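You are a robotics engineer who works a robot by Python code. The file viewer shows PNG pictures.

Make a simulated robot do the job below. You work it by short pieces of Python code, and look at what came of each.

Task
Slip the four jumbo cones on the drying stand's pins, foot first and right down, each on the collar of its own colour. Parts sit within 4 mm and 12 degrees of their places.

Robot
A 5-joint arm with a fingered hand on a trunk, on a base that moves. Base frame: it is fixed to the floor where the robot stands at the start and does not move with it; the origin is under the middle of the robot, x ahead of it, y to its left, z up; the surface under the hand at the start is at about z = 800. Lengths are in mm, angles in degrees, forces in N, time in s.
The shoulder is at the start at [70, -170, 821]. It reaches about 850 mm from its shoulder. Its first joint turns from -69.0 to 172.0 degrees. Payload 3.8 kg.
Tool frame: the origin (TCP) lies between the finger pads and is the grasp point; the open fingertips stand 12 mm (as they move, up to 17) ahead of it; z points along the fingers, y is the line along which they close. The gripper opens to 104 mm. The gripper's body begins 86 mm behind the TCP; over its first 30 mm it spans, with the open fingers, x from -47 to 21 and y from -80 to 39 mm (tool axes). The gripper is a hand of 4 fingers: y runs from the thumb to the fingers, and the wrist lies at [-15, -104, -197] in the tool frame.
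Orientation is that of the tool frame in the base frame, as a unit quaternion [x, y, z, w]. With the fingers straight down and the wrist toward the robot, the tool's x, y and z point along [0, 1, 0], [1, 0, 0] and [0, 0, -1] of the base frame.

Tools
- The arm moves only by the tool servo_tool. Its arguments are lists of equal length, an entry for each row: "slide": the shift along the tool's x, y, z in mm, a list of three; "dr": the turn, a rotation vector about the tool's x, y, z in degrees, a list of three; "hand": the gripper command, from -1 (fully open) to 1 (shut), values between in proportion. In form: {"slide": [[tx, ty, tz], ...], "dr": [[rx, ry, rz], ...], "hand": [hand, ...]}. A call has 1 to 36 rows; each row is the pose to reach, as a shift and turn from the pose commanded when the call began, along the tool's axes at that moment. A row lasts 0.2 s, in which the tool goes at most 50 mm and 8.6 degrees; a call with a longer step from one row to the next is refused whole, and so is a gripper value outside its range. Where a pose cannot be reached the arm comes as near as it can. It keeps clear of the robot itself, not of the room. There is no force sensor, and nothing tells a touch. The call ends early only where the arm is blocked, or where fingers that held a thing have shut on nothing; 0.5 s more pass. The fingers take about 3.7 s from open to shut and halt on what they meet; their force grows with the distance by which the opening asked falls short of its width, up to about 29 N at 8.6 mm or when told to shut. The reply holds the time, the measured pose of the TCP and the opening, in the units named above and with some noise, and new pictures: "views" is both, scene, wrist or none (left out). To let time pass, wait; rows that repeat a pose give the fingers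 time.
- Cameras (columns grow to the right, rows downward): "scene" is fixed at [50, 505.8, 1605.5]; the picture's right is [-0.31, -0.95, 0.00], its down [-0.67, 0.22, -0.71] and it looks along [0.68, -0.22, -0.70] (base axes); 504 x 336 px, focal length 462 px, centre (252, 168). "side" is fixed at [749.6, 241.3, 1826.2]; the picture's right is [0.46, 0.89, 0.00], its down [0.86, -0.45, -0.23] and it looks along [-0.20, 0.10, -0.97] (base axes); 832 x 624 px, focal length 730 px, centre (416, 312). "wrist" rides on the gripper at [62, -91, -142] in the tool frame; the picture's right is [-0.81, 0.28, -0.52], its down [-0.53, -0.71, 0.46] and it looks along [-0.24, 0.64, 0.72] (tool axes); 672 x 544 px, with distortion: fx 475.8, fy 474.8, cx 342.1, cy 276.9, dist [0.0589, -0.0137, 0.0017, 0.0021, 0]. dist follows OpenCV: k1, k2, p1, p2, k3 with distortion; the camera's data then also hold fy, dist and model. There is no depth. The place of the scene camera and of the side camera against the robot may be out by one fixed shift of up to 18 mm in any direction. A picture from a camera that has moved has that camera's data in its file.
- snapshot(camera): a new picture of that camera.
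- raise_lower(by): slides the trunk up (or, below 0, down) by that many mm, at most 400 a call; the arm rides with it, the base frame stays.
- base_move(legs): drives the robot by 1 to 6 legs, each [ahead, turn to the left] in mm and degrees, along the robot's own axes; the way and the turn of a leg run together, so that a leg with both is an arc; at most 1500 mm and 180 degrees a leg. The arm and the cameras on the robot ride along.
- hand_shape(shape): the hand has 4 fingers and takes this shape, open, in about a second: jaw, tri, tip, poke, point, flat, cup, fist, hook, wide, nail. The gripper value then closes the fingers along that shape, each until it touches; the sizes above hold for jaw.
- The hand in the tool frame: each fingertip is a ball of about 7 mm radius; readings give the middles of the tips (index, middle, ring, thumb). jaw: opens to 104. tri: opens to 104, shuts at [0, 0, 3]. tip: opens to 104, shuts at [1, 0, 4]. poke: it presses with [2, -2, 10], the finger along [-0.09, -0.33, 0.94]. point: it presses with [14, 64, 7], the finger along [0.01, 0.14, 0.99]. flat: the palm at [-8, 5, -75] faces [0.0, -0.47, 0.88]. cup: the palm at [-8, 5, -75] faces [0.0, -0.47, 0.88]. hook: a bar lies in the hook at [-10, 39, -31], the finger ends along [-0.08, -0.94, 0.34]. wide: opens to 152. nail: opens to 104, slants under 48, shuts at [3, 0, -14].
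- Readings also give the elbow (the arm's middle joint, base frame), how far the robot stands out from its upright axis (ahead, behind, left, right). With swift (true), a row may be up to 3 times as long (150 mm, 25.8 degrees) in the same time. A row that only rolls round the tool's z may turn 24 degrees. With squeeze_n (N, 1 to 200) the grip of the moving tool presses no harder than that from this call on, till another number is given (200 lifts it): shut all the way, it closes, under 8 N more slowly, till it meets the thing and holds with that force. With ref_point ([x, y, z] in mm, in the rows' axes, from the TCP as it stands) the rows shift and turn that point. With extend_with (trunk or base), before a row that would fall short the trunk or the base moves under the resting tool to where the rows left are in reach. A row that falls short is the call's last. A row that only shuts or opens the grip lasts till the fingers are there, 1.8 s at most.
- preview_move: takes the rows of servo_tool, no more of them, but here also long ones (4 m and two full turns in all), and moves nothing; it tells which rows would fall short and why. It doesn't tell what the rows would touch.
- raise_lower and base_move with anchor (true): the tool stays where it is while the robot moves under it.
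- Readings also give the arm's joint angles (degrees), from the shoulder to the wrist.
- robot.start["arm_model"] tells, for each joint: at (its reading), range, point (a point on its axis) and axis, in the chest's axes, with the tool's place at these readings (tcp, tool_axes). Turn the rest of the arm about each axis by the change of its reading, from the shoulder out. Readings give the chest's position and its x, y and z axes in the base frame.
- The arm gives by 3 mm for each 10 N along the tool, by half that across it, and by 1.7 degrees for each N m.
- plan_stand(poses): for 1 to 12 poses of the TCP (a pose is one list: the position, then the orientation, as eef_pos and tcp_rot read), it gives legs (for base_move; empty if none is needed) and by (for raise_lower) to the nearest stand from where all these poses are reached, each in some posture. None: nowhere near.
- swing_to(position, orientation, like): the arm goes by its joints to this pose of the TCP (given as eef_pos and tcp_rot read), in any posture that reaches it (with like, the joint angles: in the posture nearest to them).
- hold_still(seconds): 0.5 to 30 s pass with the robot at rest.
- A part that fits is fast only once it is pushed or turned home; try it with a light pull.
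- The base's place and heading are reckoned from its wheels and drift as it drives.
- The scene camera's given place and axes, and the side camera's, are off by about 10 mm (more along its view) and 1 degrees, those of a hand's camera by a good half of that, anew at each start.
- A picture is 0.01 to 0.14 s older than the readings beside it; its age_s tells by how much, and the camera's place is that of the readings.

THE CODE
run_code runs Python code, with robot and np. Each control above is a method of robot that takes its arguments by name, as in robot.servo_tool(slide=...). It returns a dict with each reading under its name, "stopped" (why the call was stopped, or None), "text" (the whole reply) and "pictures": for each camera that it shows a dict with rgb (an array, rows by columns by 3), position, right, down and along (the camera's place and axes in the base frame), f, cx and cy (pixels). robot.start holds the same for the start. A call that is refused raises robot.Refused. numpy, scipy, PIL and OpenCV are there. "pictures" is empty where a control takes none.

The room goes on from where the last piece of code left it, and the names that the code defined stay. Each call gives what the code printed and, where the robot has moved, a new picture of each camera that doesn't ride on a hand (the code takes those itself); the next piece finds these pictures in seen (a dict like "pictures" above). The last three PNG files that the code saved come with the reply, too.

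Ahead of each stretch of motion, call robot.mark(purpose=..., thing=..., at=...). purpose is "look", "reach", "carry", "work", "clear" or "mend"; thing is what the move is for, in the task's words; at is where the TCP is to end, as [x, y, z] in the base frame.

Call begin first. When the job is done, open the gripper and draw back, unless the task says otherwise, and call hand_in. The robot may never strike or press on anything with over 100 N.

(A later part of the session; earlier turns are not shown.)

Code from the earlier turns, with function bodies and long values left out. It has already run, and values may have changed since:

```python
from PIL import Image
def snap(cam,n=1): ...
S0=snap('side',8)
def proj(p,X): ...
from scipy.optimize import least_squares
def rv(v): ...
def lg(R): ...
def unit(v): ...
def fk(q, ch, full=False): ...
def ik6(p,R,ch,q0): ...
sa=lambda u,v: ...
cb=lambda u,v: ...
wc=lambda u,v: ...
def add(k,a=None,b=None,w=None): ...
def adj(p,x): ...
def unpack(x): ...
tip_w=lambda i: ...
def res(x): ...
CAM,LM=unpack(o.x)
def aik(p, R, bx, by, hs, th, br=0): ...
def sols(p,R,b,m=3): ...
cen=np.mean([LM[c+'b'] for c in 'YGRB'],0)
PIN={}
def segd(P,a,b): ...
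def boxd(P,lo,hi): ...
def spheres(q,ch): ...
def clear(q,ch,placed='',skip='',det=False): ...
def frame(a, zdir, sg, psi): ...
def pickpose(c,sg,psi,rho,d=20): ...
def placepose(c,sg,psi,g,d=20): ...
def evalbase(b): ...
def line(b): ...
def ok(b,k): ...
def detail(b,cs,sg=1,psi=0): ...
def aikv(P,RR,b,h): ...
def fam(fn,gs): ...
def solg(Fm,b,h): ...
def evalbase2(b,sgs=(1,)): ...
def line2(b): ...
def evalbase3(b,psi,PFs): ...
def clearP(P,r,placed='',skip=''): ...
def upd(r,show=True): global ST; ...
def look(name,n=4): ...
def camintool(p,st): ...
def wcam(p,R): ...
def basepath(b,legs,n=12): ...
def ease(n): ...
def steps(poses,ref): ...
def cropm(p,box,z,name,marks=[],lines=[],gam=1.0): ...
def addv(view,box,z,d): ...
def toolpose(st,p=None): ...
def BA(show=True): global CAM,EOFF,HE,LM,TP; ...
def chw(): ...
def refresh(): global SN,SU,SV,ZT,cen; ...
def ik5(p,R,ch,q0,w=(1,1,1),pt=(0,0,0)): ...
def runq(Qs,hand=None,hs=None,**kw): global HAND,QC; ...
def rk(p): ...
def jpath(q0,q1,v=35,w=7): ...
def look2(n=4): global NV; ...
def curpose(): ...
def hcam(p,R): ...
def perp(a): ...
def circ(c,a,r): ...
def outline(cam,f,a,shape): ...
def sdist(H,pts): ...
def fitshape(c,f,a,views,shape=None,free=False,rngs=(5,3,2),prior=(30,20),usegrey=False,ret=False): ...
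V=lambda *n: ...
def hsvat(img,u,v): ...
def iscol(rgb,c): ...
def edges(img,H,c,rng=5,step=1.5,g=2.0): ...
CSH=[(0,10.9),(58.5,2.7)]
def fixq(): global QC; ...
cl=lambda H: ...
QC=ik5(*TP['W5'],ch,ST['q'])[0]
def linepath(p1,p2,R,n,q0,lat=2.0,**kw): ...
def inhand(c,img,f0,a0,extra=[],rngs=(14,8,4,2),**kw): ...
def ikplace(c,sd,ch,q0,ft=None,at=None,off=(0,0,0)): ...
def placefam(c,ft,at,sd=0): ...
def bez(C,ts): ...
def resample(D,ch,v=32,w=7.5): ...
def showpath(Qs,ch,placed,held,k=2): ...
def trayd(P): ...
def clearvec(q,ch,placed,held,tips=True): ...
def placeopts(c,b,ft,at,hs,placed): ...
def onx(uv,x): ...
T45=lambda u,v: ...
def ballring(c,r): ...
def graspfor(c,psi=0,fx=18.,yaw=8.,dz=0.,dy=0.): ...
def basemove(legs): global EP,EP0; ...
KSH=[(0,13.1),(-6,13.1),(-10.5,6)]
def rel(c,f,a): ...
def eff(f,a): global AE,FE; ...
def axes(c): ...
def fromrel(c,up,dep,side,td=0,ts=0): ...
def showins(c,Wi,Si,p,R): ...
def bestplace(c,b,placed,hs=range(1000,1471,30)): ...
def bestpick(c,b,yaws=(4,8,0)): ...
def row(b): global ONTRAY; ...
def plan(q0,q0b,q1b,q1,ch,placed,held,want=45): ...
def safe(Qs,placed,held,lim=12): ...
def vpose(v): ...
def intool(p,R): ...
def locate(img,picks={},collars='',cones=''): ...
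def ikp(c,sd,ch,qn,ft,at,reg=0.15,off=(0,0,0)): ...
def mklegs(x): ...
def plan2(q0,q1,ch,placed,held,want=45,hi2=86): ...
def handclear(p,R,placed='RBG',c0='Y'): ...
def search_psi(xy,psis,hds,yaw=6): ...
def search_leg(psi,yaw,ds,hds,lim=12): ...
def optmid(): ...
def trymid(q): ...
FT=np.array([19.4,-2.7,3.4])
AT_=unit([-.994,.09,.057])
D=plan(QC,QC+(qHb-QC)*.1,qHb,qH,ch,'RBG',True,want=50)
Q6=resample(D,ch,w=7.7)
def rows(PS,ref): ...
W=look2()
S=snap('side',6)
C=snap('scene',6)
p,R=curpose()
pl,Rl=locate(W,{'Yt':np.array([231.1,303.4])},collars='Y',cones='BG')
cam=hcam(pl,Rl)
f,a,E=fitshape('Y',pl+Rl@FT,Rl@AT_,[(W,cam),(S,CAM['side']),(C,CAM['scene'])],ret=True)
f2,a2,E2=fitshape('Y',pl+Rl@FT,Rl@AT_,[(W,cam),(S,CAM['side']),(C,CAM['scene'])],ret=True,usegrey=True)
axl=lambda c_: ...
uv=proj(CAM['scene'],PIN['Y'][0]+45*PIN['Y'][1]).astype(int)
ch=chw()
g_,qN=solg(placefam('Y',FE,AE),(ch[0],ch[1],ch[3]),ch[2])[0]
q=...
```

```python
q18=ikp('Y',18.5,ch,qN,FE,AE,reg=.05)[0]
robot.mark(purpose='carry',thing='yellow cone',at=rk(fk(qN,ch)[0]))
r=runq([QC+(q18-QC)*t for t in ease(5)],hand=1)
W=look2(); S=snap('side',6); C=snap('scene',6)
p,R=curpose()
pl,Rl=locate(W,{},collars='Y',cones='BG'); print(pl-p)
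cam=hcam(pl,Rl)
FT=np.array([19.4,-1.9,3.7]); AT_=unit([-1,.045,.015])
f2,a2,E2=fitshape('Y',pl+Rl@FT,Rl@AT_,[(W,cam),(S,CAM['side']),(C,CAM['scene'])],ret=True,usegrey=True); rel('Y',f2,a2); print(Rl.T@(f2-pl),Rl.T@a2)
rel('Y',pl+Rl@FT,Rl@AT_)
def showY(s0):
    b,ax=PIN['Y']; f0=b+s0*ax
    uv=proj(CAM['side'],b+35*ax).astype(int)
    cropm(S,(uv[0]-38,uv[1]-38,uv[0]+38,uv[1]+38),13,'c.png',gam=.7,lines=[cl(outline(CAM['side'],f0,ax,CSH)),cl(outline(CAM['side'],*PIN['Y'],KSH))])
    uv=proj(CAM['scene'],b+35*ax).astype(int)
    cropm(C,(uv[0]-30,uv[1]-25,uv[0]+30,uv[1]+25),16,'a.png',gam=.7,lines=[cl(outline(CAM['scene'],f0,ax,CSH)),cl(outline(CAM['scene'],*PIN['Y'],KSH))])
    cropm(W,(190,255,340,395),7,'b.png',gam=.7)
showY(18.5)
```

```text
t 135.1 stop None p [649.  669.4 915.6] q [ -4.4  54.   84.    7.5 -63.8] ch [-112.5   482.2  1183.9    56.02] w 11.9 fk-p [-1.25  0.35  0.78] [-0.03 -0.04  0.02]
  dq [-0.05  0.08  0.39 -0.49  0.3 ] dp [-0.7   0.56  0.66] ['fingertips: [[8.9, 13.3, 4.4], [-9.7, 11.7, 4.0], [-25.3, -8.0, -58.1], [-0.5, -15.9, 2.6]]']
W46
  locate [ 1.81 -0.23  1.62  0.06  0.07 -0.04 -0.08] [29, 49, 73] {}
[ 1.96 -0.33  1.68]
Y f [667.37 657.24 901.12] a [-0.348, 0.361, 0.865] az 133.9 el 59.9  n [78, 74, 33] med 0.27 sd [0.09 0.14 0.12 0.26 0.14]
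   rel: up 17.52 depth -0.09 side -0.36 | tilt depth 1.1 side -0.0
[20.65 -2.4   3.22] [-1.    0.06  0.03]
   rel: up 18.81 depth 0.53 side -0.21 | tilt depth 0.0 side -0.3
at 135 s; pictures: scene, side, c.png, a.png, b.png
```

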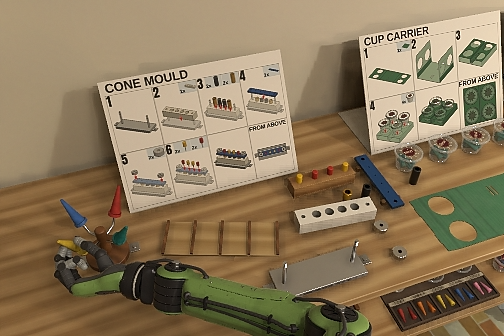

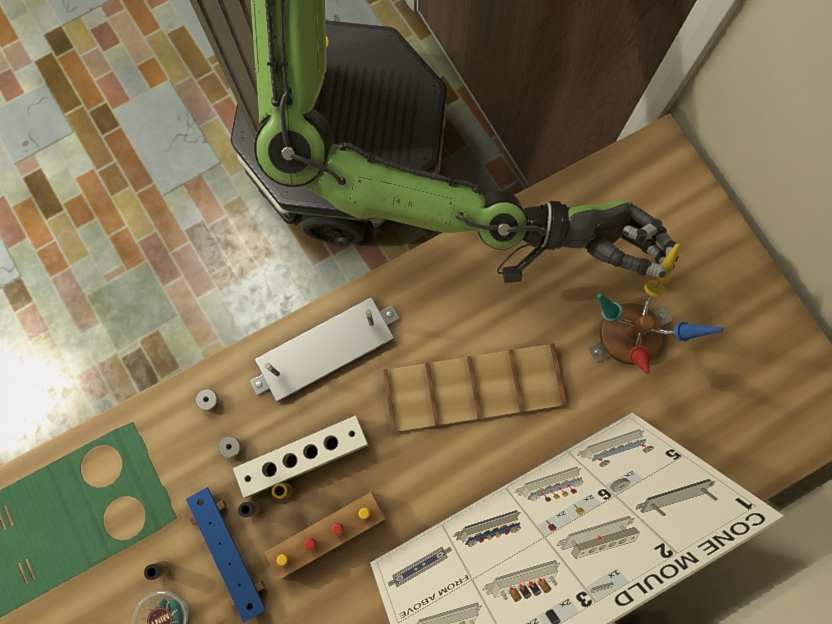

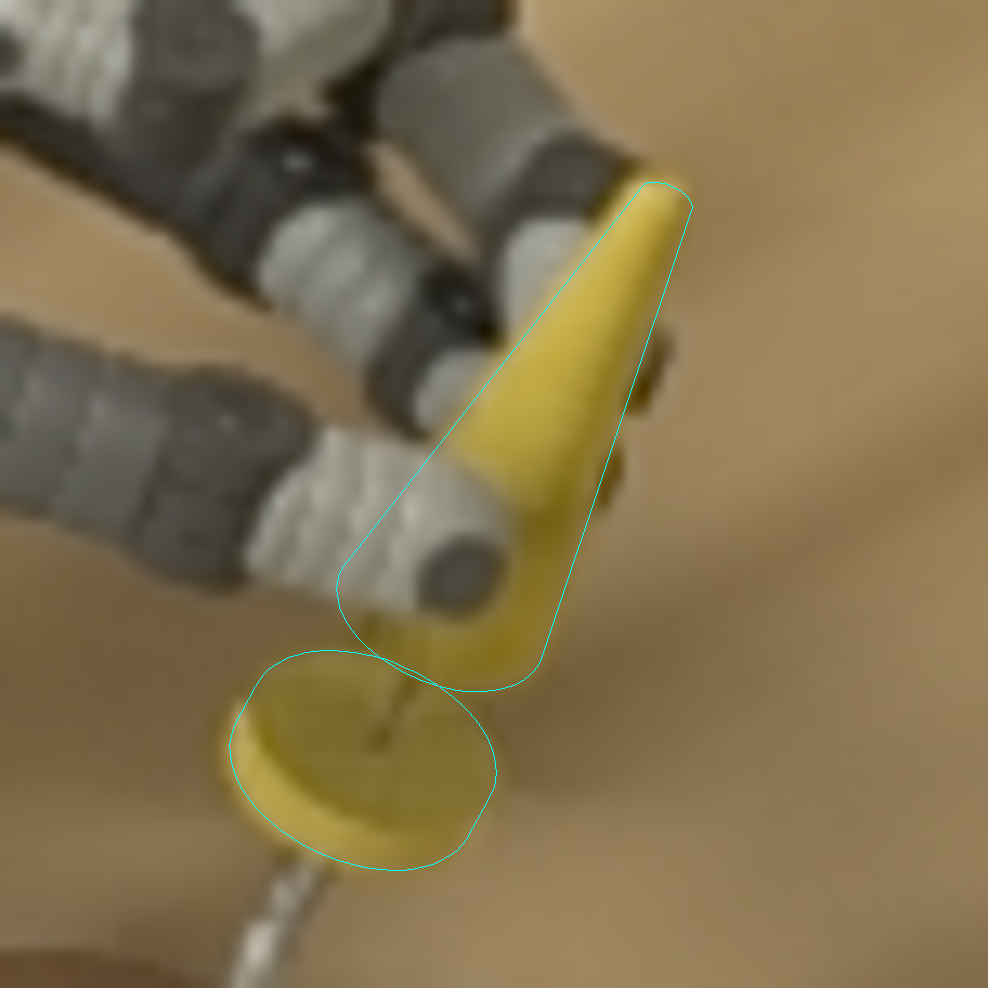

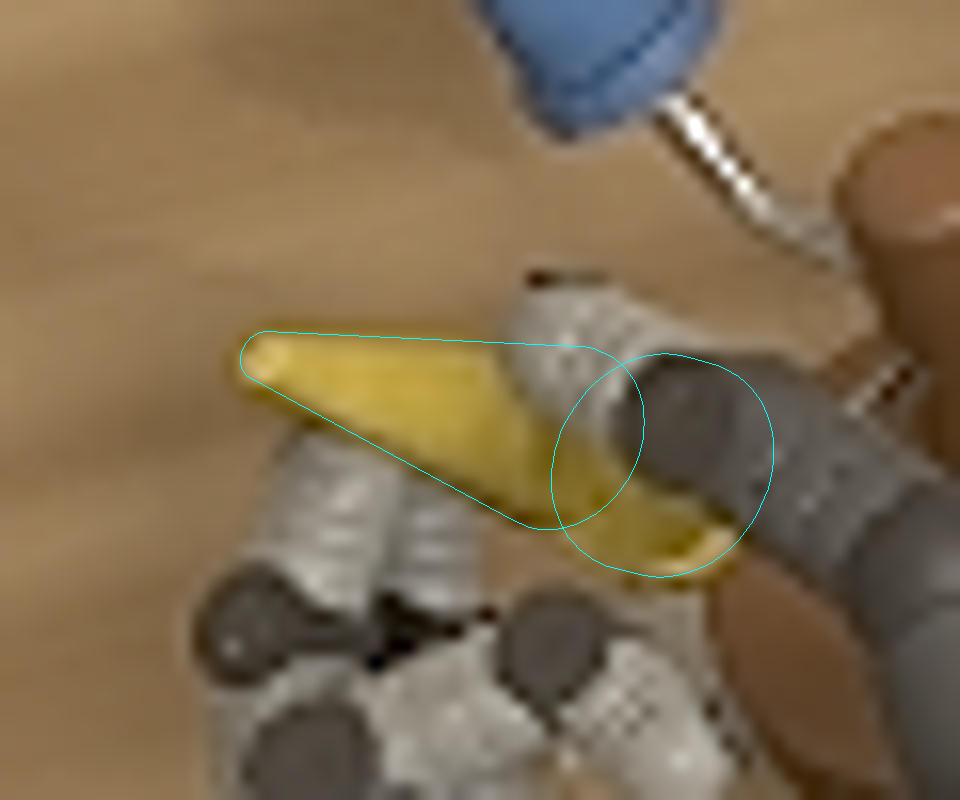

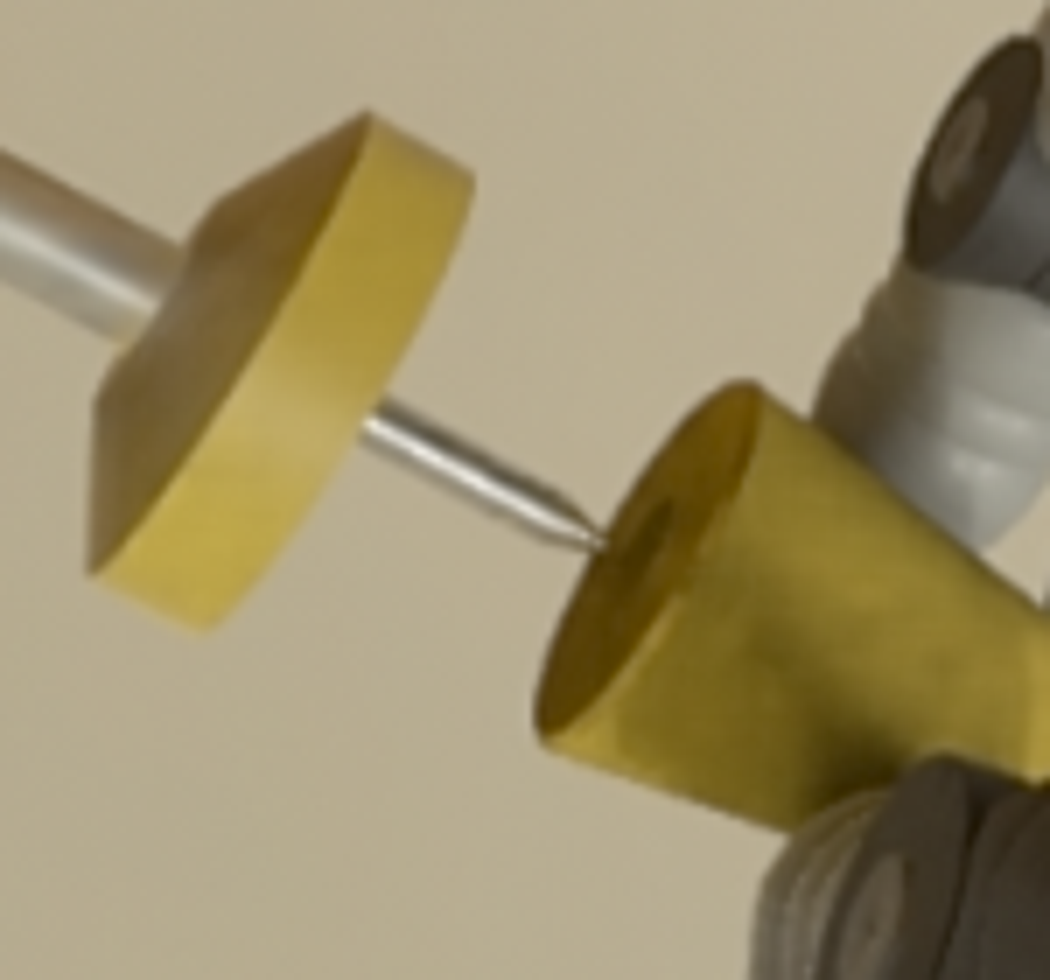

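```python
ch=chw()
eff(*fromrel('Y',18.6,0.2,0.35,0.2,0))
Q7=[ikp('Y',s_,ch,qN,FE,AE,reg=.05)[0] for s_ in (17,14.8,12.3,9.7,7,4.5,2.3,.6,-.5)]
r=runq(Q7,hand=1)
W=look2(); S=snap('side',6); C=snap('scene',6)
p,R=curpose()
pl,Rl=locate(W,{},cones='BG'); print(pl-p)
rel('Y',pl+Rl@FT,Rl@AT_)
showY(0)
```

```text
t 137.2 stop None p [656.1 662.  900.2] q [ -3.2  51.8  79.4  11.3 -66.1] ch [-112.5   482.5  1183.7    56.03] w 11.9 fk-p [-0.61  0.46 -0.47] [ 0.05  0.04 -0.06]
  dq [-0.05  0.15  0.09 -0.05  0.31] dp [ 0.09 -0.09  0.6 ] ['fingertips: [[8.9, 13.3, 4.4], [-9.7, 11.7, 4.0], [-25.3, -8.0, -58.1], [-0.5, -15.9, 2.6]]']
W47
  locate [ 0.27 -0.9   0.22 -0.01 -0.   -0.05  0.04] [6, 52] {}
[ 0.39 -0.96  0.2 ]
   rel: up -1.20 depth -1.14 side 0.12 | tilt depth -0.3 side -0.1
at 137 s; pictures: scene, side, c.png, a.png, b.png
```

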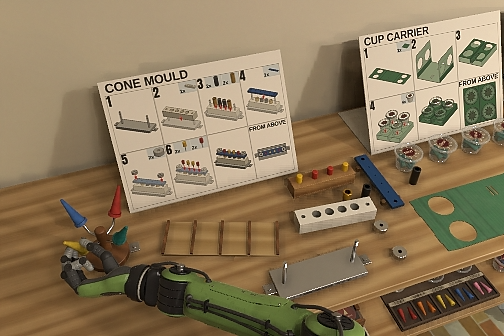

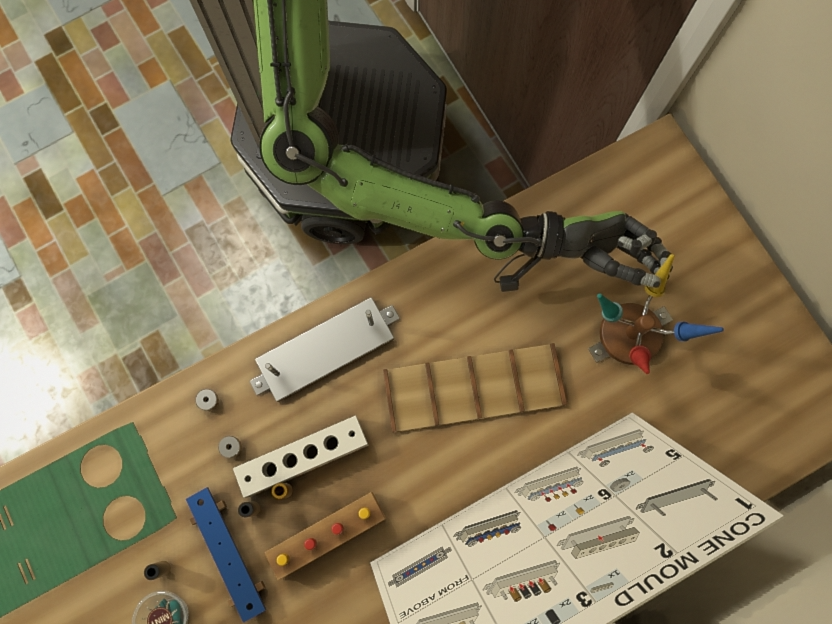

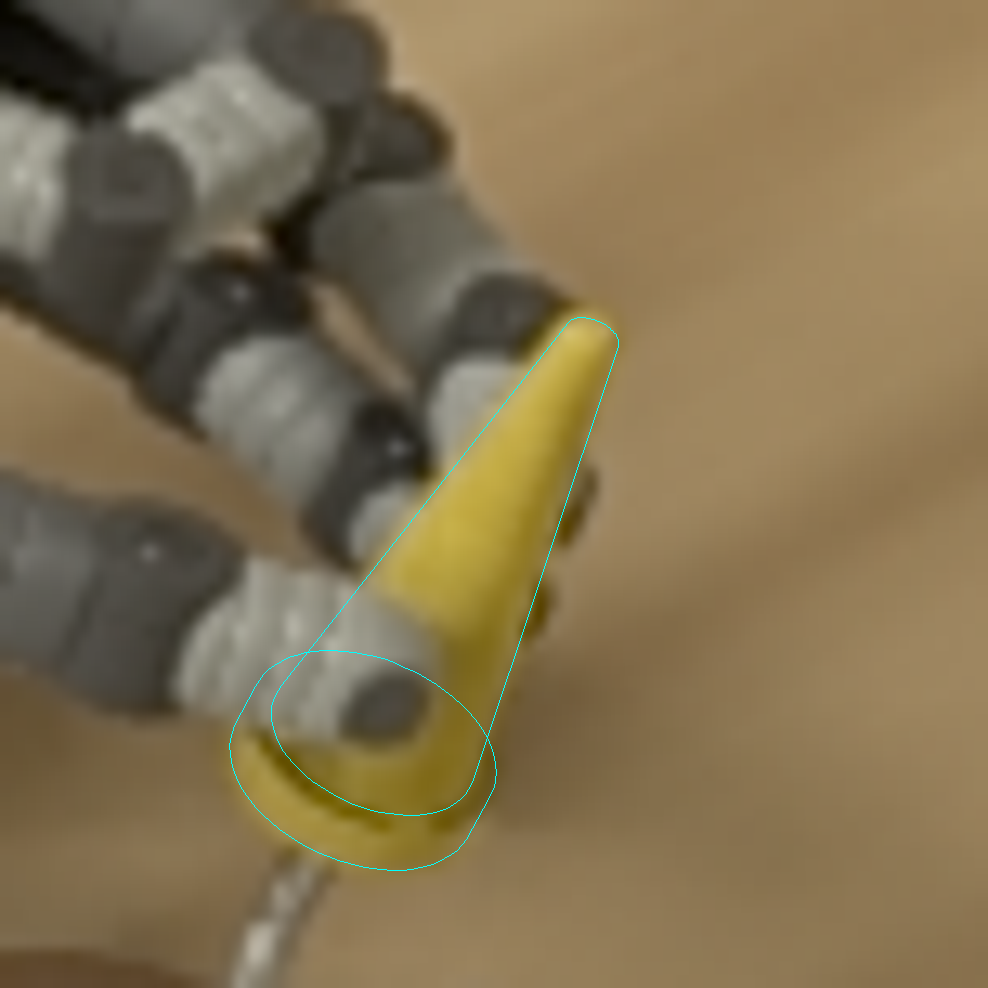

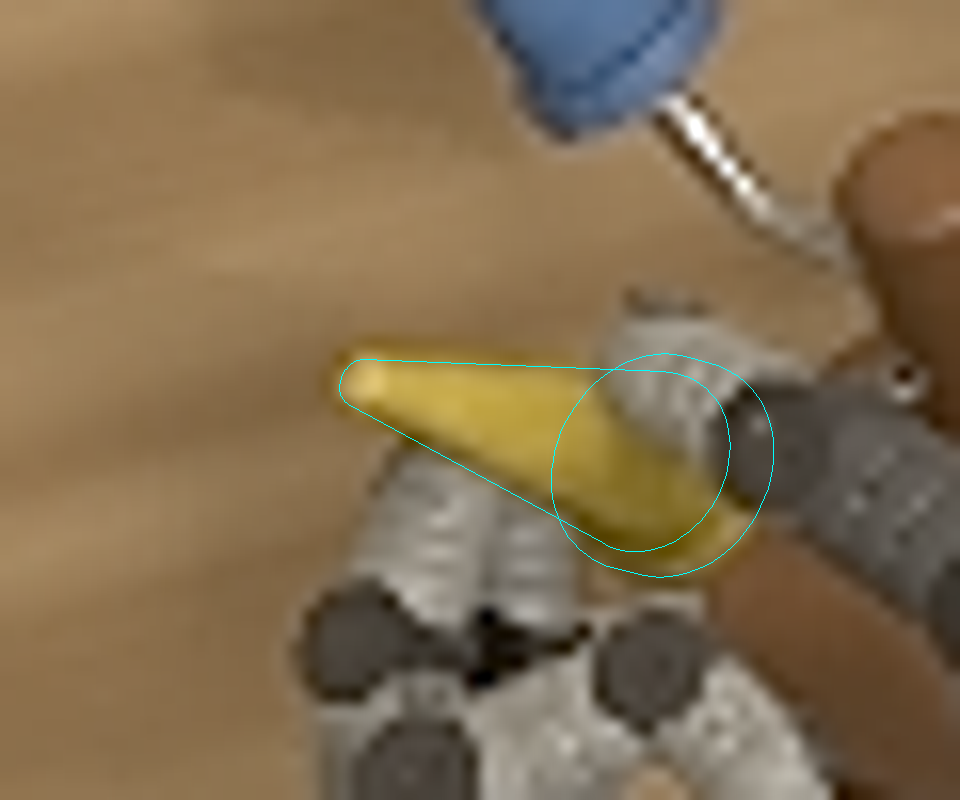

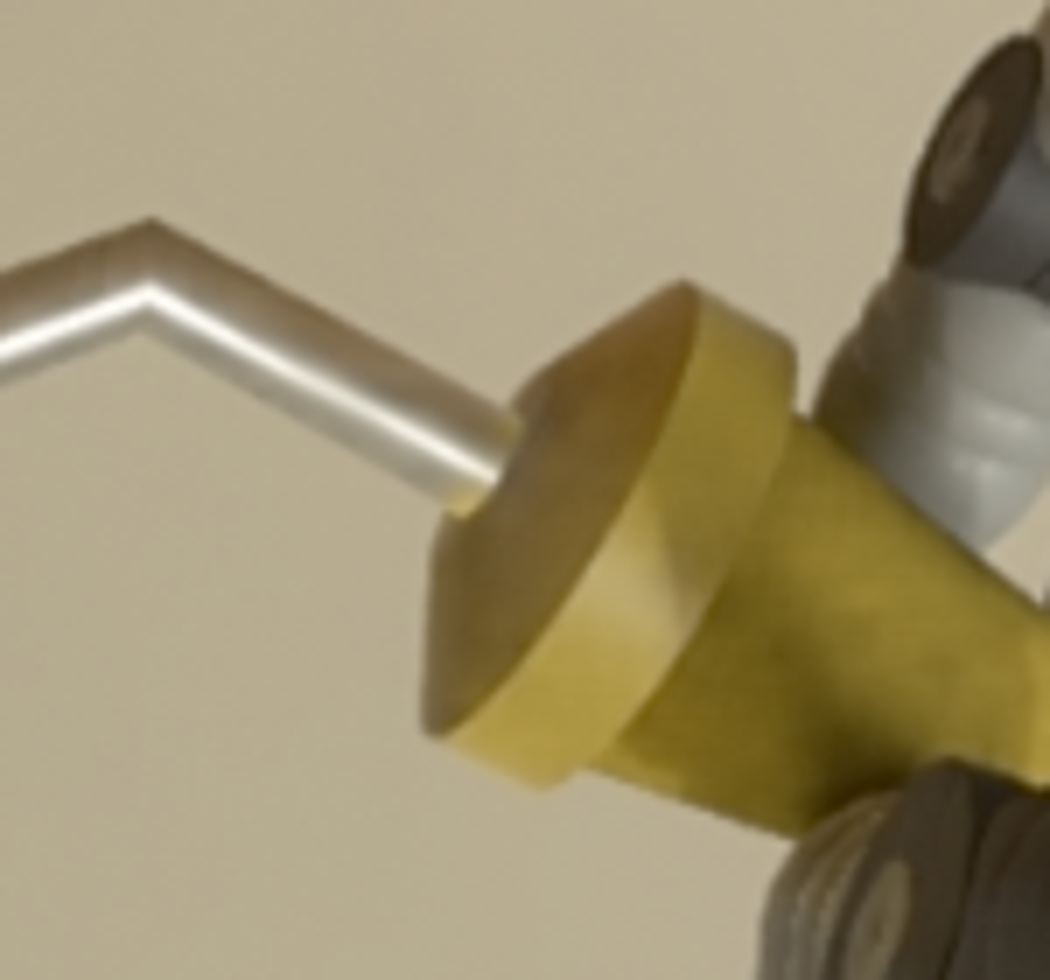

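```python
ch=chw()
SR=[(4,0),(14,0),(30,0),(50,0),(72,4),(95,14),(115,28),(130,42),(138,50)]
QR=[ikp('Y',s_,ch,qN,FE,AE,reg=.1,off=(-o_*.8,-o_*.6,0))[0] for s_,o_ in SR]
for q in QR: print(q,fk(q,ch)[0],{k:round(v) for k,v in clearvec(q,ch,'RBG',False,False).items() if v<60},proj(hcam(*fk(q,ch)),PIN['Y'][0]).round())
print({k:round(v) for k,v in clearvec(QR[-1],ch,'RBGY',False).items()})
safe(QR,'RBG',False)
```

```text
[ -3.47  52.22  80.3   10.67 -65.85] [659.99 658.98 903.31] {'table': 33, 'post': 48, 'Y': 19, 'G': 27} [273. 334.]
[ -4.12  53.45  82.41   9.25 -64.62] [656.36 662.37 911.98] {'table': 42, 'post': 55, 'Y': 24, 'G': 32} [250. 321.]
[ -5.04  55.46  85.61   7.04 -62.62] [650.57 667.8  925.86] {'table': 57, 'Y': 36, 'G': 42} [210. 299.]
[ -5.99  58.03  89.34   4.39 -60.09] [643.33 674.6  943.21] {'Y': 51, 'G': 52} [156. 269.]
[ -8.39  63.03  93.38   3.12 -55.21] [632.16 679.53 962.36] {} [ 90. 237.]
[-14.72  75.58  94.38  11.22 -43.63] [615.94 680.5  982.69] {} [ 11. 213.]
[-20.38  88.47  88.12  31.39 -32.94] [ 598.04  677.47 1000.81] {} [-79. 212.]
[-22.64  94.53  83.95  44.11 -28.56] [ 581.98  673.51 1014.32] {} [-164.  224.]
[-23.44  97.01  82.2   49.83 -26.9 ] [ 573.    671.18 1021.5 ] {} [-216.  233.]
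{'table': 194, 'tray': 202, 'wall': 163, 'sign': 261, 'stuff': 242, 'post': 175, 'Y': 95, 'G': 102, 'R': 169, 'B': 181}
every row is in reach [-11, -1, 15, 35, 57, 79, 84, 95, 102]
at 137 s; pictures: scene, side
```

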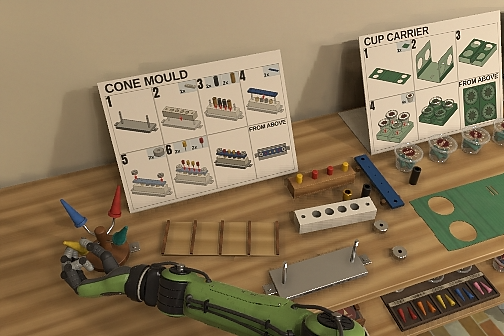

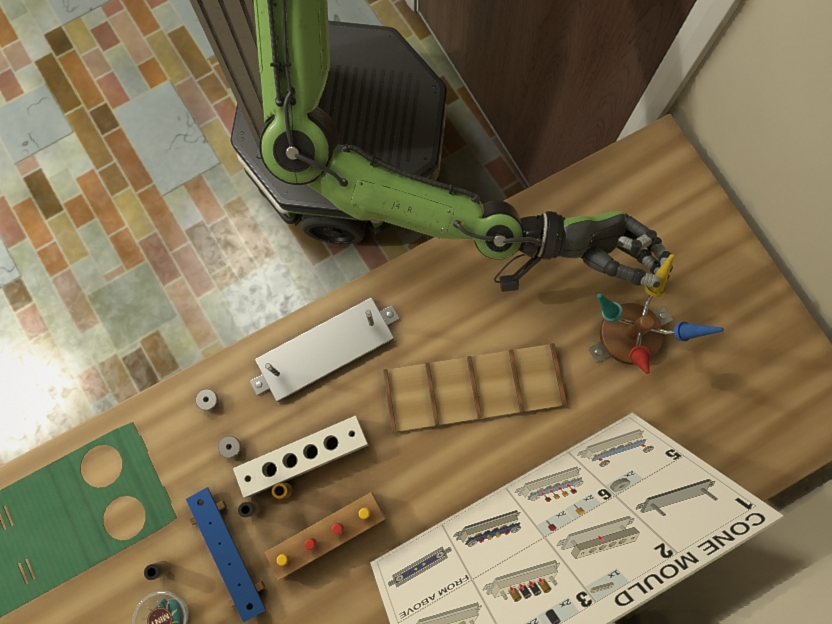

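```python
QR=[ikp('Y',s_,ch,qN,FE,AE,reg=.1)[0] for s_ in (4,14,28,44,56,64)]
robot.mark(purpose='clear',thing='yellow cone',at=rk(fk(QR[-1],ch)[0]))
r=runq([QC]+QR,hand=0.35)
W=look2(); S=snap('side',6); C=snap('scene',6)
p,R=curpose(); pl,Rl=p+[2,-.3,1.2],R; cam=hcam(pl,Rl)
f,a=fitshape('Y',*PIN['Y'],[(W,cam),(S,CAM['side']),(C,CAM['scene'])]); rel('Y',f,a)
cropm(W,(0,0,672,544),1.6,'a.png',gam=.7,lines=[cl(outline(cam,*PIN['Y'],CSH))])
uv=proj(cam,PIN['Y'][0]).astype(int)
cropm(W,(uv[0]-55,uv[1]-55,uv[0]+55,uv[1]+55),9,'b.png',gam=.7)
```

```text
t 140.1 stop None p [630.9 684.4 954.8] q [ -6.7  60.   92.1   2.1 -58. ] ch [-111.5   482.9  1183.8    56.02] w 31.9 fk-p [ 1.58 -0.1  -0.19] [-0.05 -0.07  0.01]
  dq [-0.19  0.17  0.3  -0.48  0.31] dp [-0.28 -0.3  -0.61] ['fingertips: [[9.6, 24.0, 4.1], [-8.9, 23.6, 4.2], [-24.6, -7.1, -56.3], [-0.6, -25.0, 3.6]]']
W48
Y f [673.86 652.7  885.99] a [-0.37, 0.332, 0.868] az 138.1 el 60.2  n [255, 66, 34] med 0.11 sd [0.11 0.16 0.03 0.29 0.05]
   rel: up 0.50 depth 1.19 side 0.28 | tilt depth -1.0 side -0.1
at 140 s; pictures: scene, side, a.png, b.png
```

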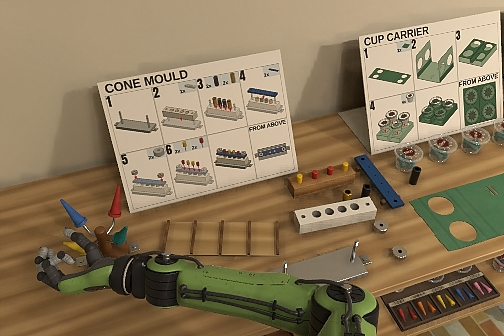

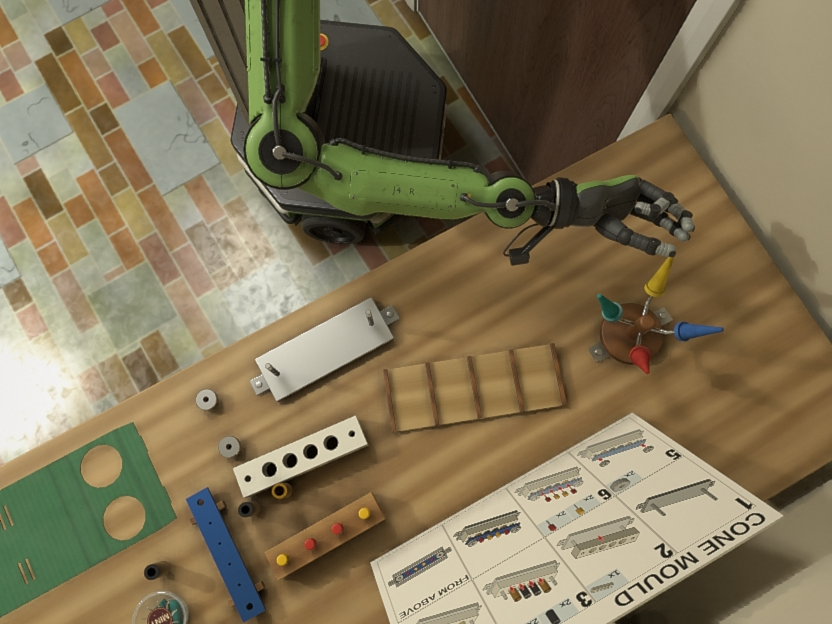

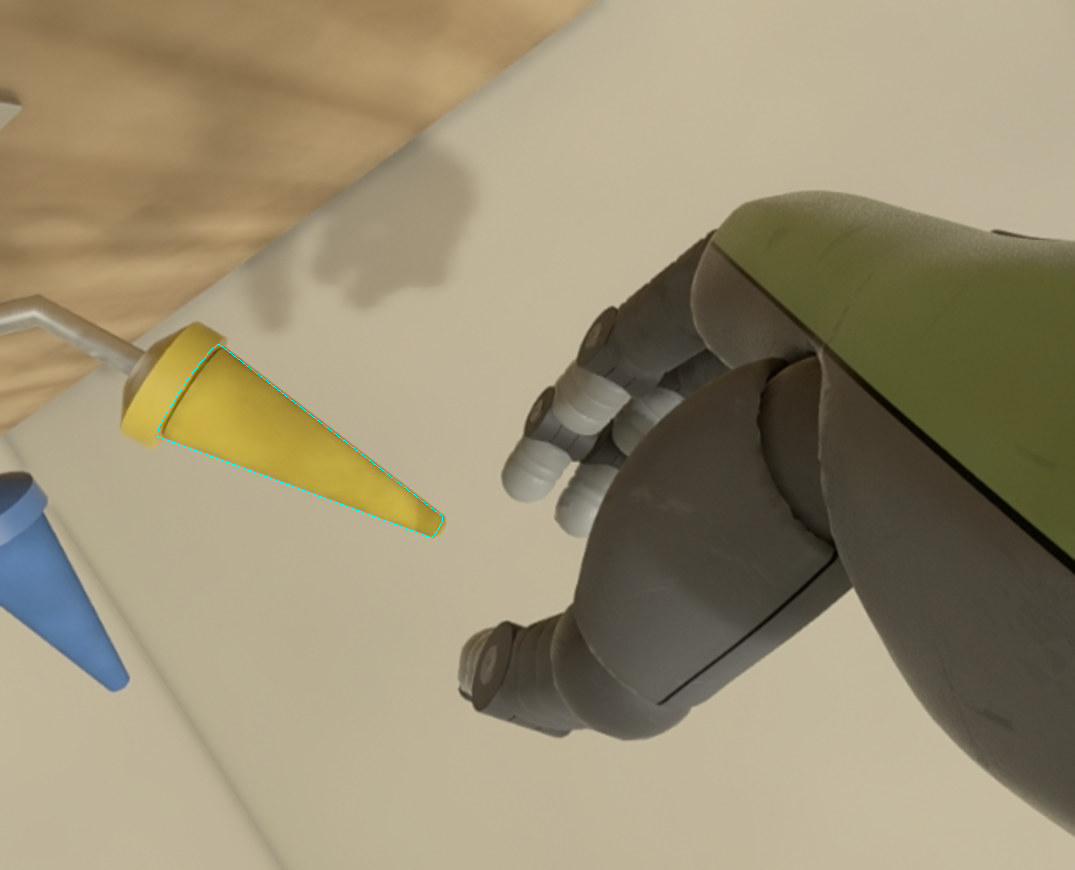

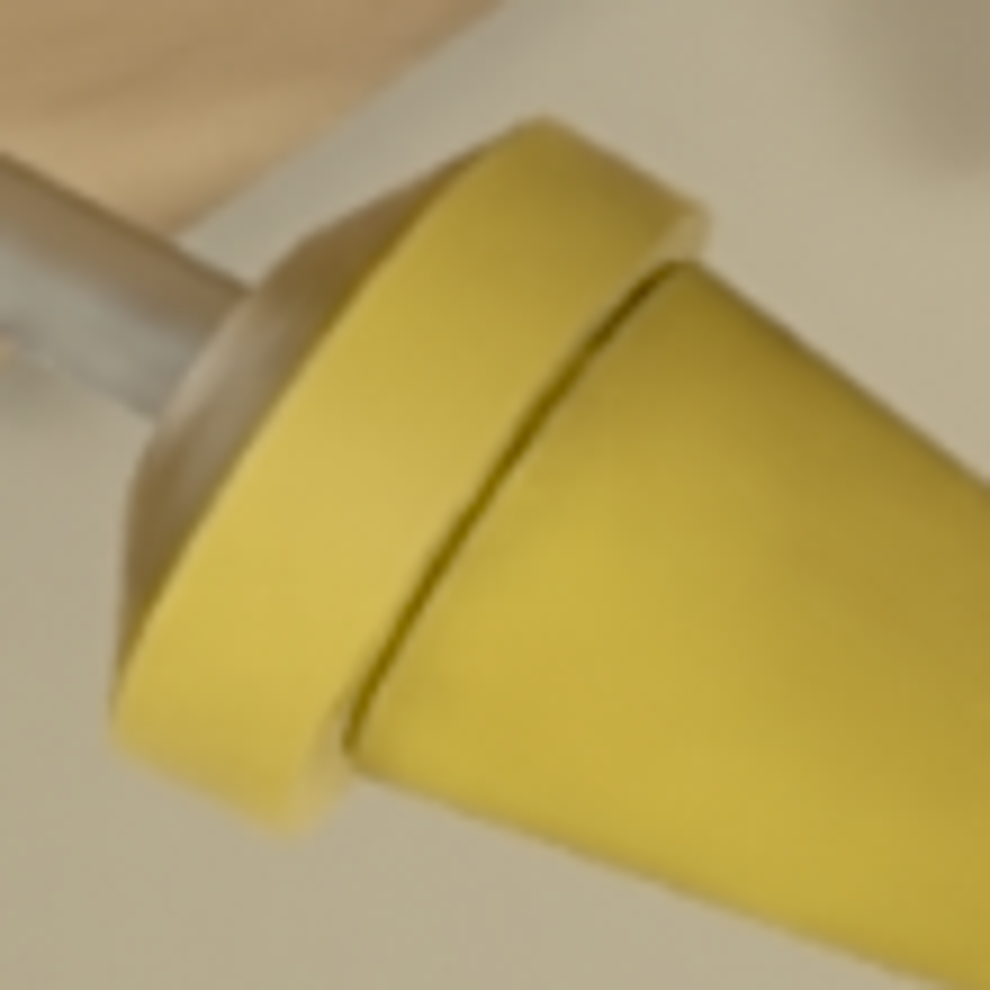

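```python
ch=chw(); pc=fk(QC,ch)[0]; tgt=pc+[-120,10,110]
o=least_squares(lambda q:np.r_[fk(q,ch)[0]-tgt,.5*(q-QC)],QC); qE=o.x
Q8=resample(np.array([QC+(qE-QC)*t for t in np.linspace(0,1,200)]),ch,v=22); showpath(Q8,ch,'RBGY',False,1); safe(Q8,'RBGY',False)
print({k:round(v) for k,v in clearvec(qE,ch,'RBGY',False).items()}); print(fk(qE,ch,True)[2].round())
```

```text
10 rows
0 [ -7.  60.  92.   5. -59.] [635. 682. 961.] {'Y': 11}
1 [ -7.  62.  91.   9. -60.] [628. 688. 972.] {'Y': 26}
2 [ -7.  63.  91.  16. -61.] [616. 694. 989.] {'Y': 47}
3 [ -8.  65.  90.  22. -62.] [ 601.  699. 1004.] {}
4 [ -8.  67.  90.  29. -63.] [ 586.  702. 1019.] {'G': 53}
5 [ -9.  69.  89.  35. -64.] [ 569.  703. 1032.] {'G': 52}
6 [ -9.  70.  88.  42. -66.] [ 551.  702. 1044.] {'G': 53}
7 [ -9.  72.  88.  47. -67.] [ 536.  700. 1054.] {}
8 [-10.  73.  88.  51. -67.] [ 526.  697. 1061.] {}
9 [-10.  73.  87.  52. -68.] [ 520.  696. 1064.] {}
every row is in reach [11, 26, 47, 57, 53, 52, 53, 57, 60, 62]
{'table': 174, 'tray': 179, 'wall': 135, 'sign': 258, 'stuff': 162, 'post': 150, 'Y': 134, 'G': 62, 'R': 156, 'B': 185}
[[  15.  483. 1184.]
 [  72.  444. 1184.]
 [ 348.  272. 1082.]
 [ 537.  477. 1022.]
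 [ 524.  530. 1029.]]
at 140 s; pictures: scene, side
```

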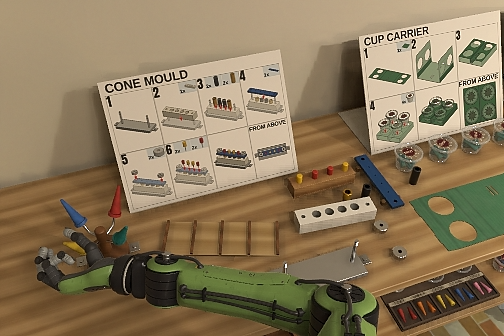

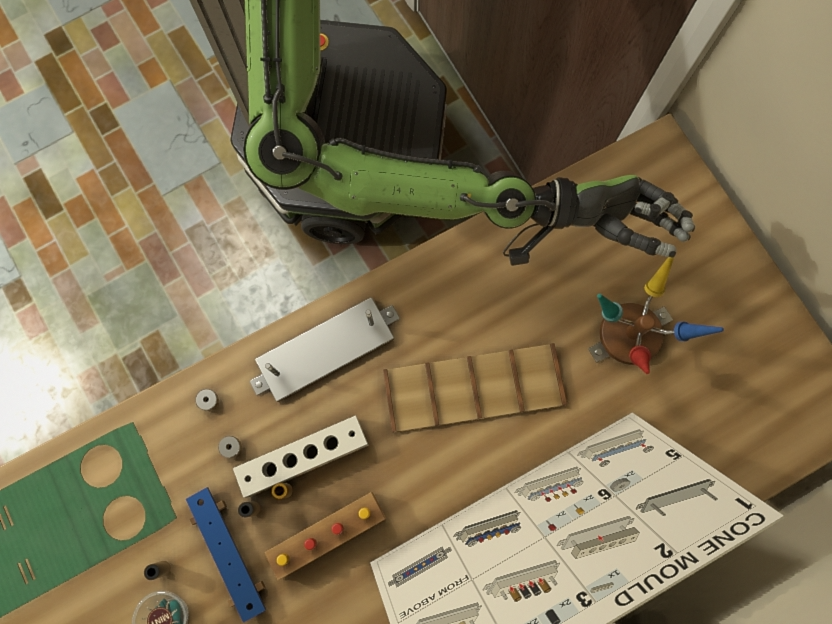

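```python
def fE(q):
    d=clearvec(q,ch,'RBGY',False)
    return np.r_[.3*(fk(q,ch)[0]-tgt),np.array([1,1,1,2.5,2])*(q-QC),[3*max(0,140-d[k]) for k in 'YGRB'],3*max(0,110-d['wall']),10*max(0,q[1]-78)]
qE=least_squares(fE,QC+[0,5,5,0,0]).x
Q8=resample(np.array([QC+(qE-QC)*t for t in np.linspace(0,1,200)]),ch,v=20); showpath(Q8,ch,'RBGY',False,1); ok8=safe(Q8,'RBGY',False)
print({k:round(v) for k,v in clearvec(qE,ch,'RBGY',False).items()}); print(fk(qE,ch,True)[2].round())
```

```text
12 rows
0 [ -6.  60.  92.   3. -58.] [639. 681. 961.] {'Y': 9}
1 [ -6.  62.  93.   3. -59.] [639. 683. 974.] {'Y': 21}
2 [ -6.  63.  94.   2. -59.] [640. 687. 992.] {'Y': 40}
3 [ -5.  65.  94.   2. -59.] [ 639.  692. 1011.] {}
4 [ -5.  67.  95.   2. -60.] [ 638.  696. 1029.] {}
5 [ -4.  69.  96.   2. -60.] [ 636.  700. 1048.] {}
6 [ -4.  71.  97.   2. -60.] [ 633.  704. 1066.] {}
7 [ -3.  73.  98.   2. -61.] [ 630.  708. 1084.] {}
8 [ -3.  75.  99.   2. -61.] [ 626.  712. 1102.] {}
9 [ -2.  77. 100.   2. -61.] [ 621.  716. 1117.] {}
10 [ -2.  78. 101.   2. -62.] [ 618.  718. 1127.] {}
11 [ -2.  78. 101.   2. -62.] [ 617.  719. 1132.] {}
every row is in reach [9, 21, 40, 56, 70, 77, 86, 98, 112, 110, 109, 108]
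{'table': 257, 'tray': 263, 'wall': 108, 'sign': 311, 'stuff': 226, 'post': 219, 'Y': 148, 'G': 138, 'R': 209, 'B': 224}
[[  15.  483. 1184.]
 [  72.  444. 1184.]
 [ 363.  280. 1115.]
 [ 503.  528. 1112.]
 [ 523.  579. 1112.]]
at 140 s; pictures: scene, side
```

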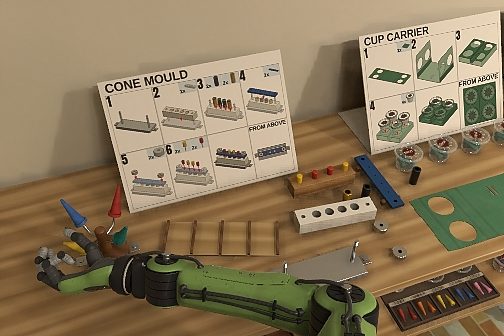

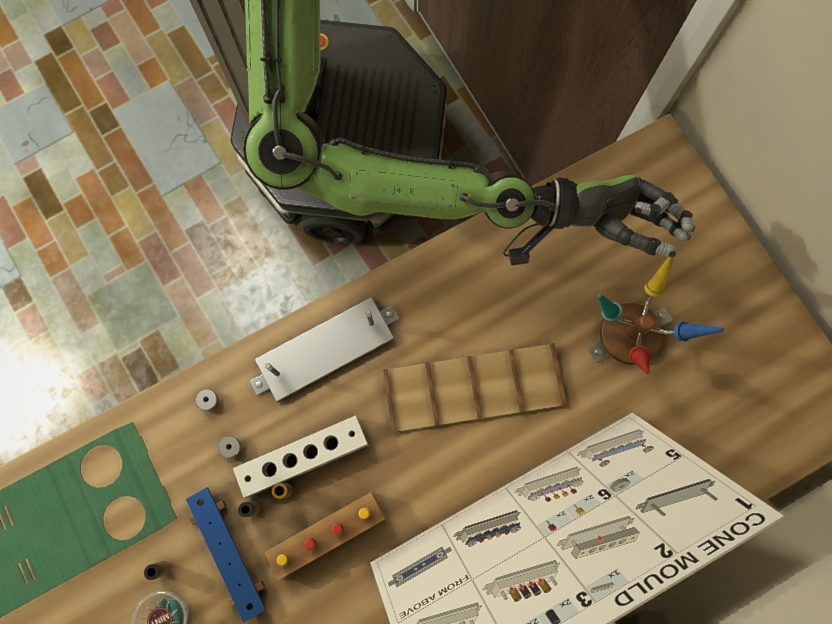

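```python
assert ok8
robot.mark(purpose='clear',thing='drying stand',at=rk(fk(qE,ch)[0]))
r=runq(Q8,hand=np.r_[0.35,np.linspace(0.3,-1,len(Q8)-1)])
S=snap('side',8); C=snap('scene',8)
uv=proj(CAM['scene'],np.r_[cen[:2],890]).astype(int)
cropm(C,(uv[0]-50,uv[1]-55,uv[0]+50,uv[1]+45),9,'b.png',gam=.7,lines=[cl(outline(CAM['scene'],*PIN[k],CSH)) for k in 'RGBY'])
uv=proj(CAM['side'],np.r_[cen[:2],890]).astype(int)
cropm(S,(uv[0]-80,uv[1]-80,uv[0]+80,uv[1]+80),6,'a.png',gam=.7,lines=[cl(outline(CAM['side'],*PIN[k],CSH)) for k in 'RGBY'])
st=robot.start['pictures']; print(st.keys())
A0=(st['side'] if 'side' in st else S0)['rgb']
Image.fromarray(np.hstack([A0,S['rgb']])).save('c.png')
```

```text
t 143.7 stop None p [ 611.2  724.4 1132.6] q [ -1.8  79.2 101.3   1.3 -60.9] ch [-111.9   482.7  1181.5    56.02] w 100.8 fk-p [-1.49  0.08  0.19] [-0.07 -0.14  0.01]
  dq [-0.1   0.77  0.43 -0.53  0.85] dp [-0.79  0.52  0.38] ['fingertips: [[8.8, 57.4, 4.5], [-8.1, 59.1, 4.3], [-24.6, -7.1, -56.3], [-0.6, -59.8, 2.3]]']
dict_keys(['scene', 'wrist', 'side'])
at 144 s; pictures: scene, side, b.png, a.png, c.png
```

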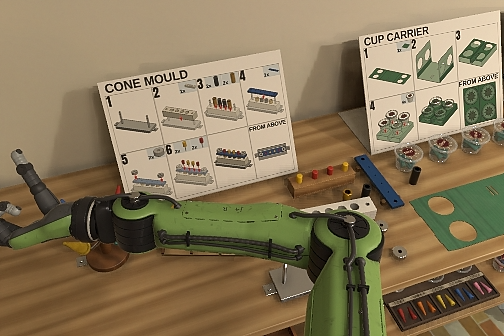

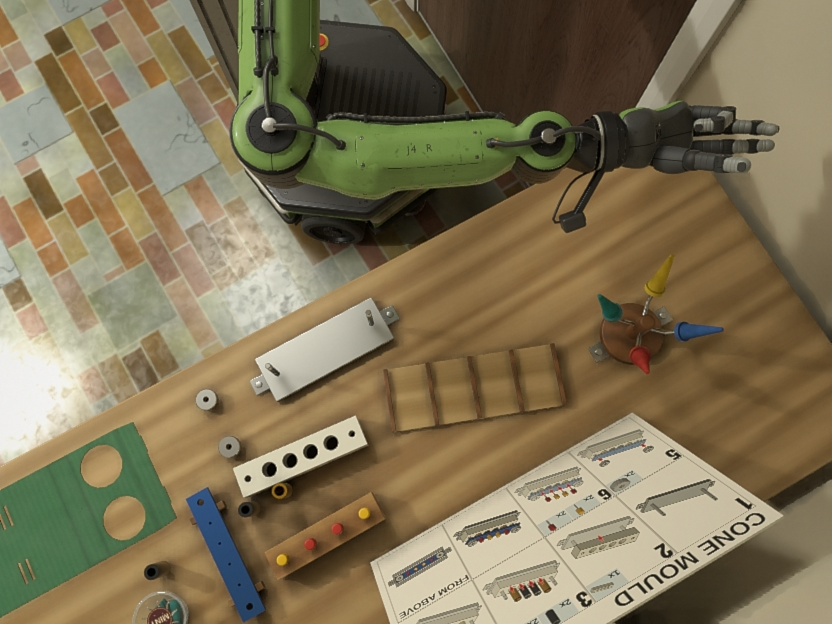

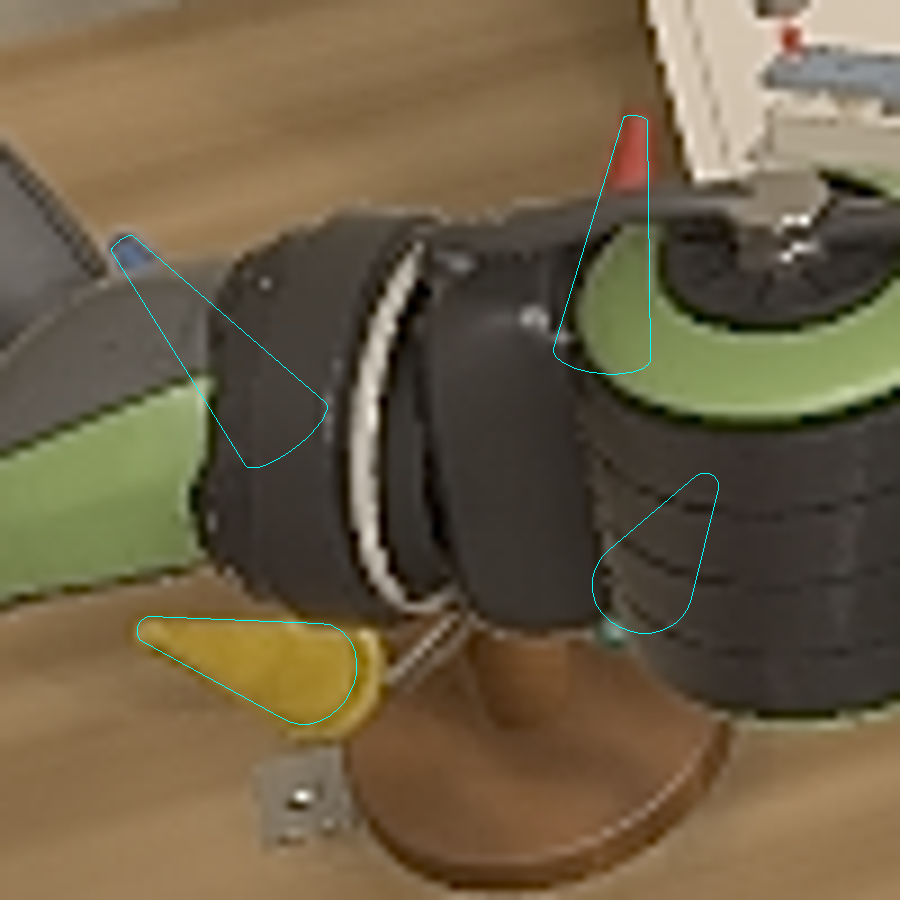

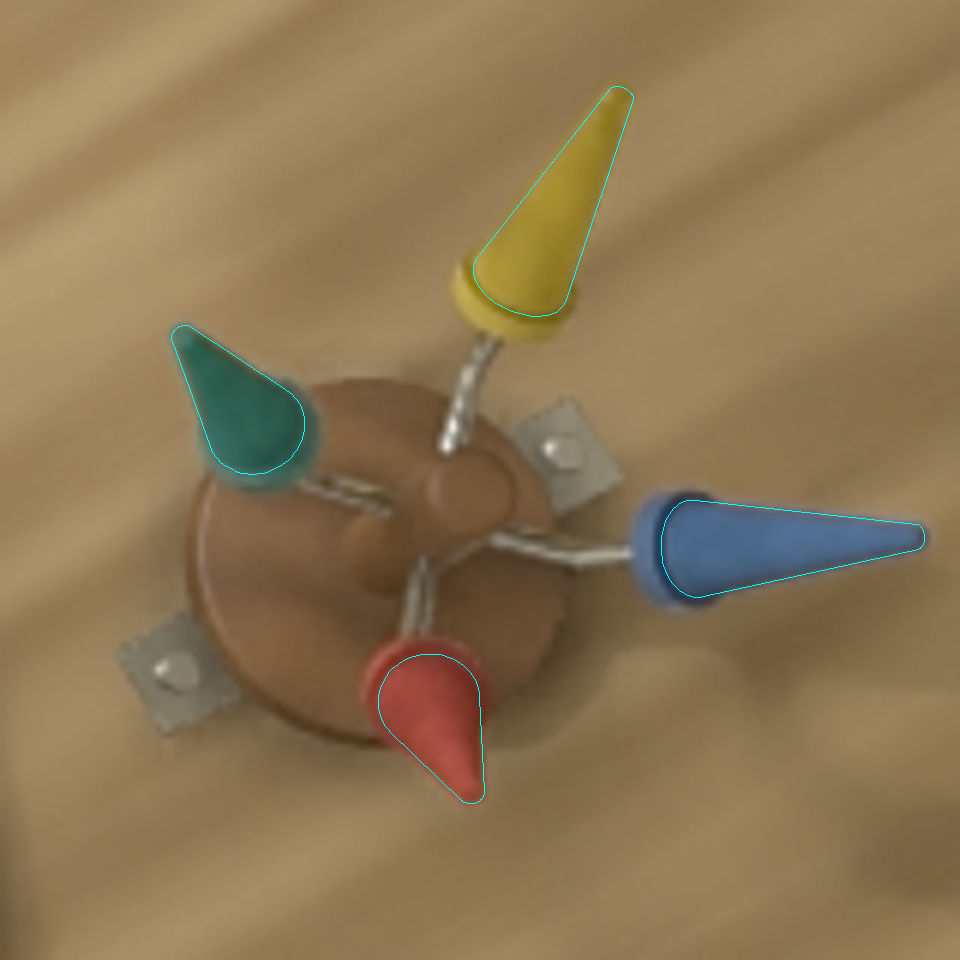

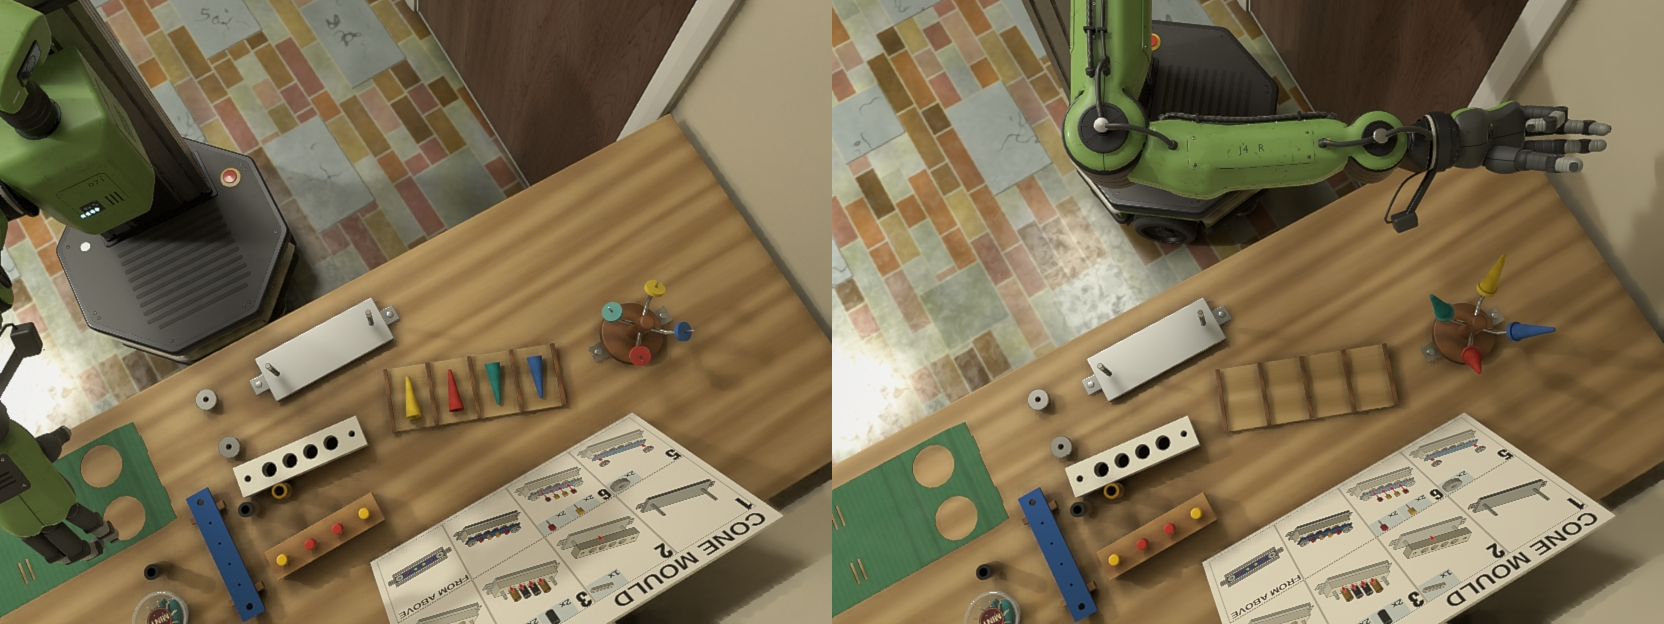

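Request:
hand_in()

```text
Handed in.
```

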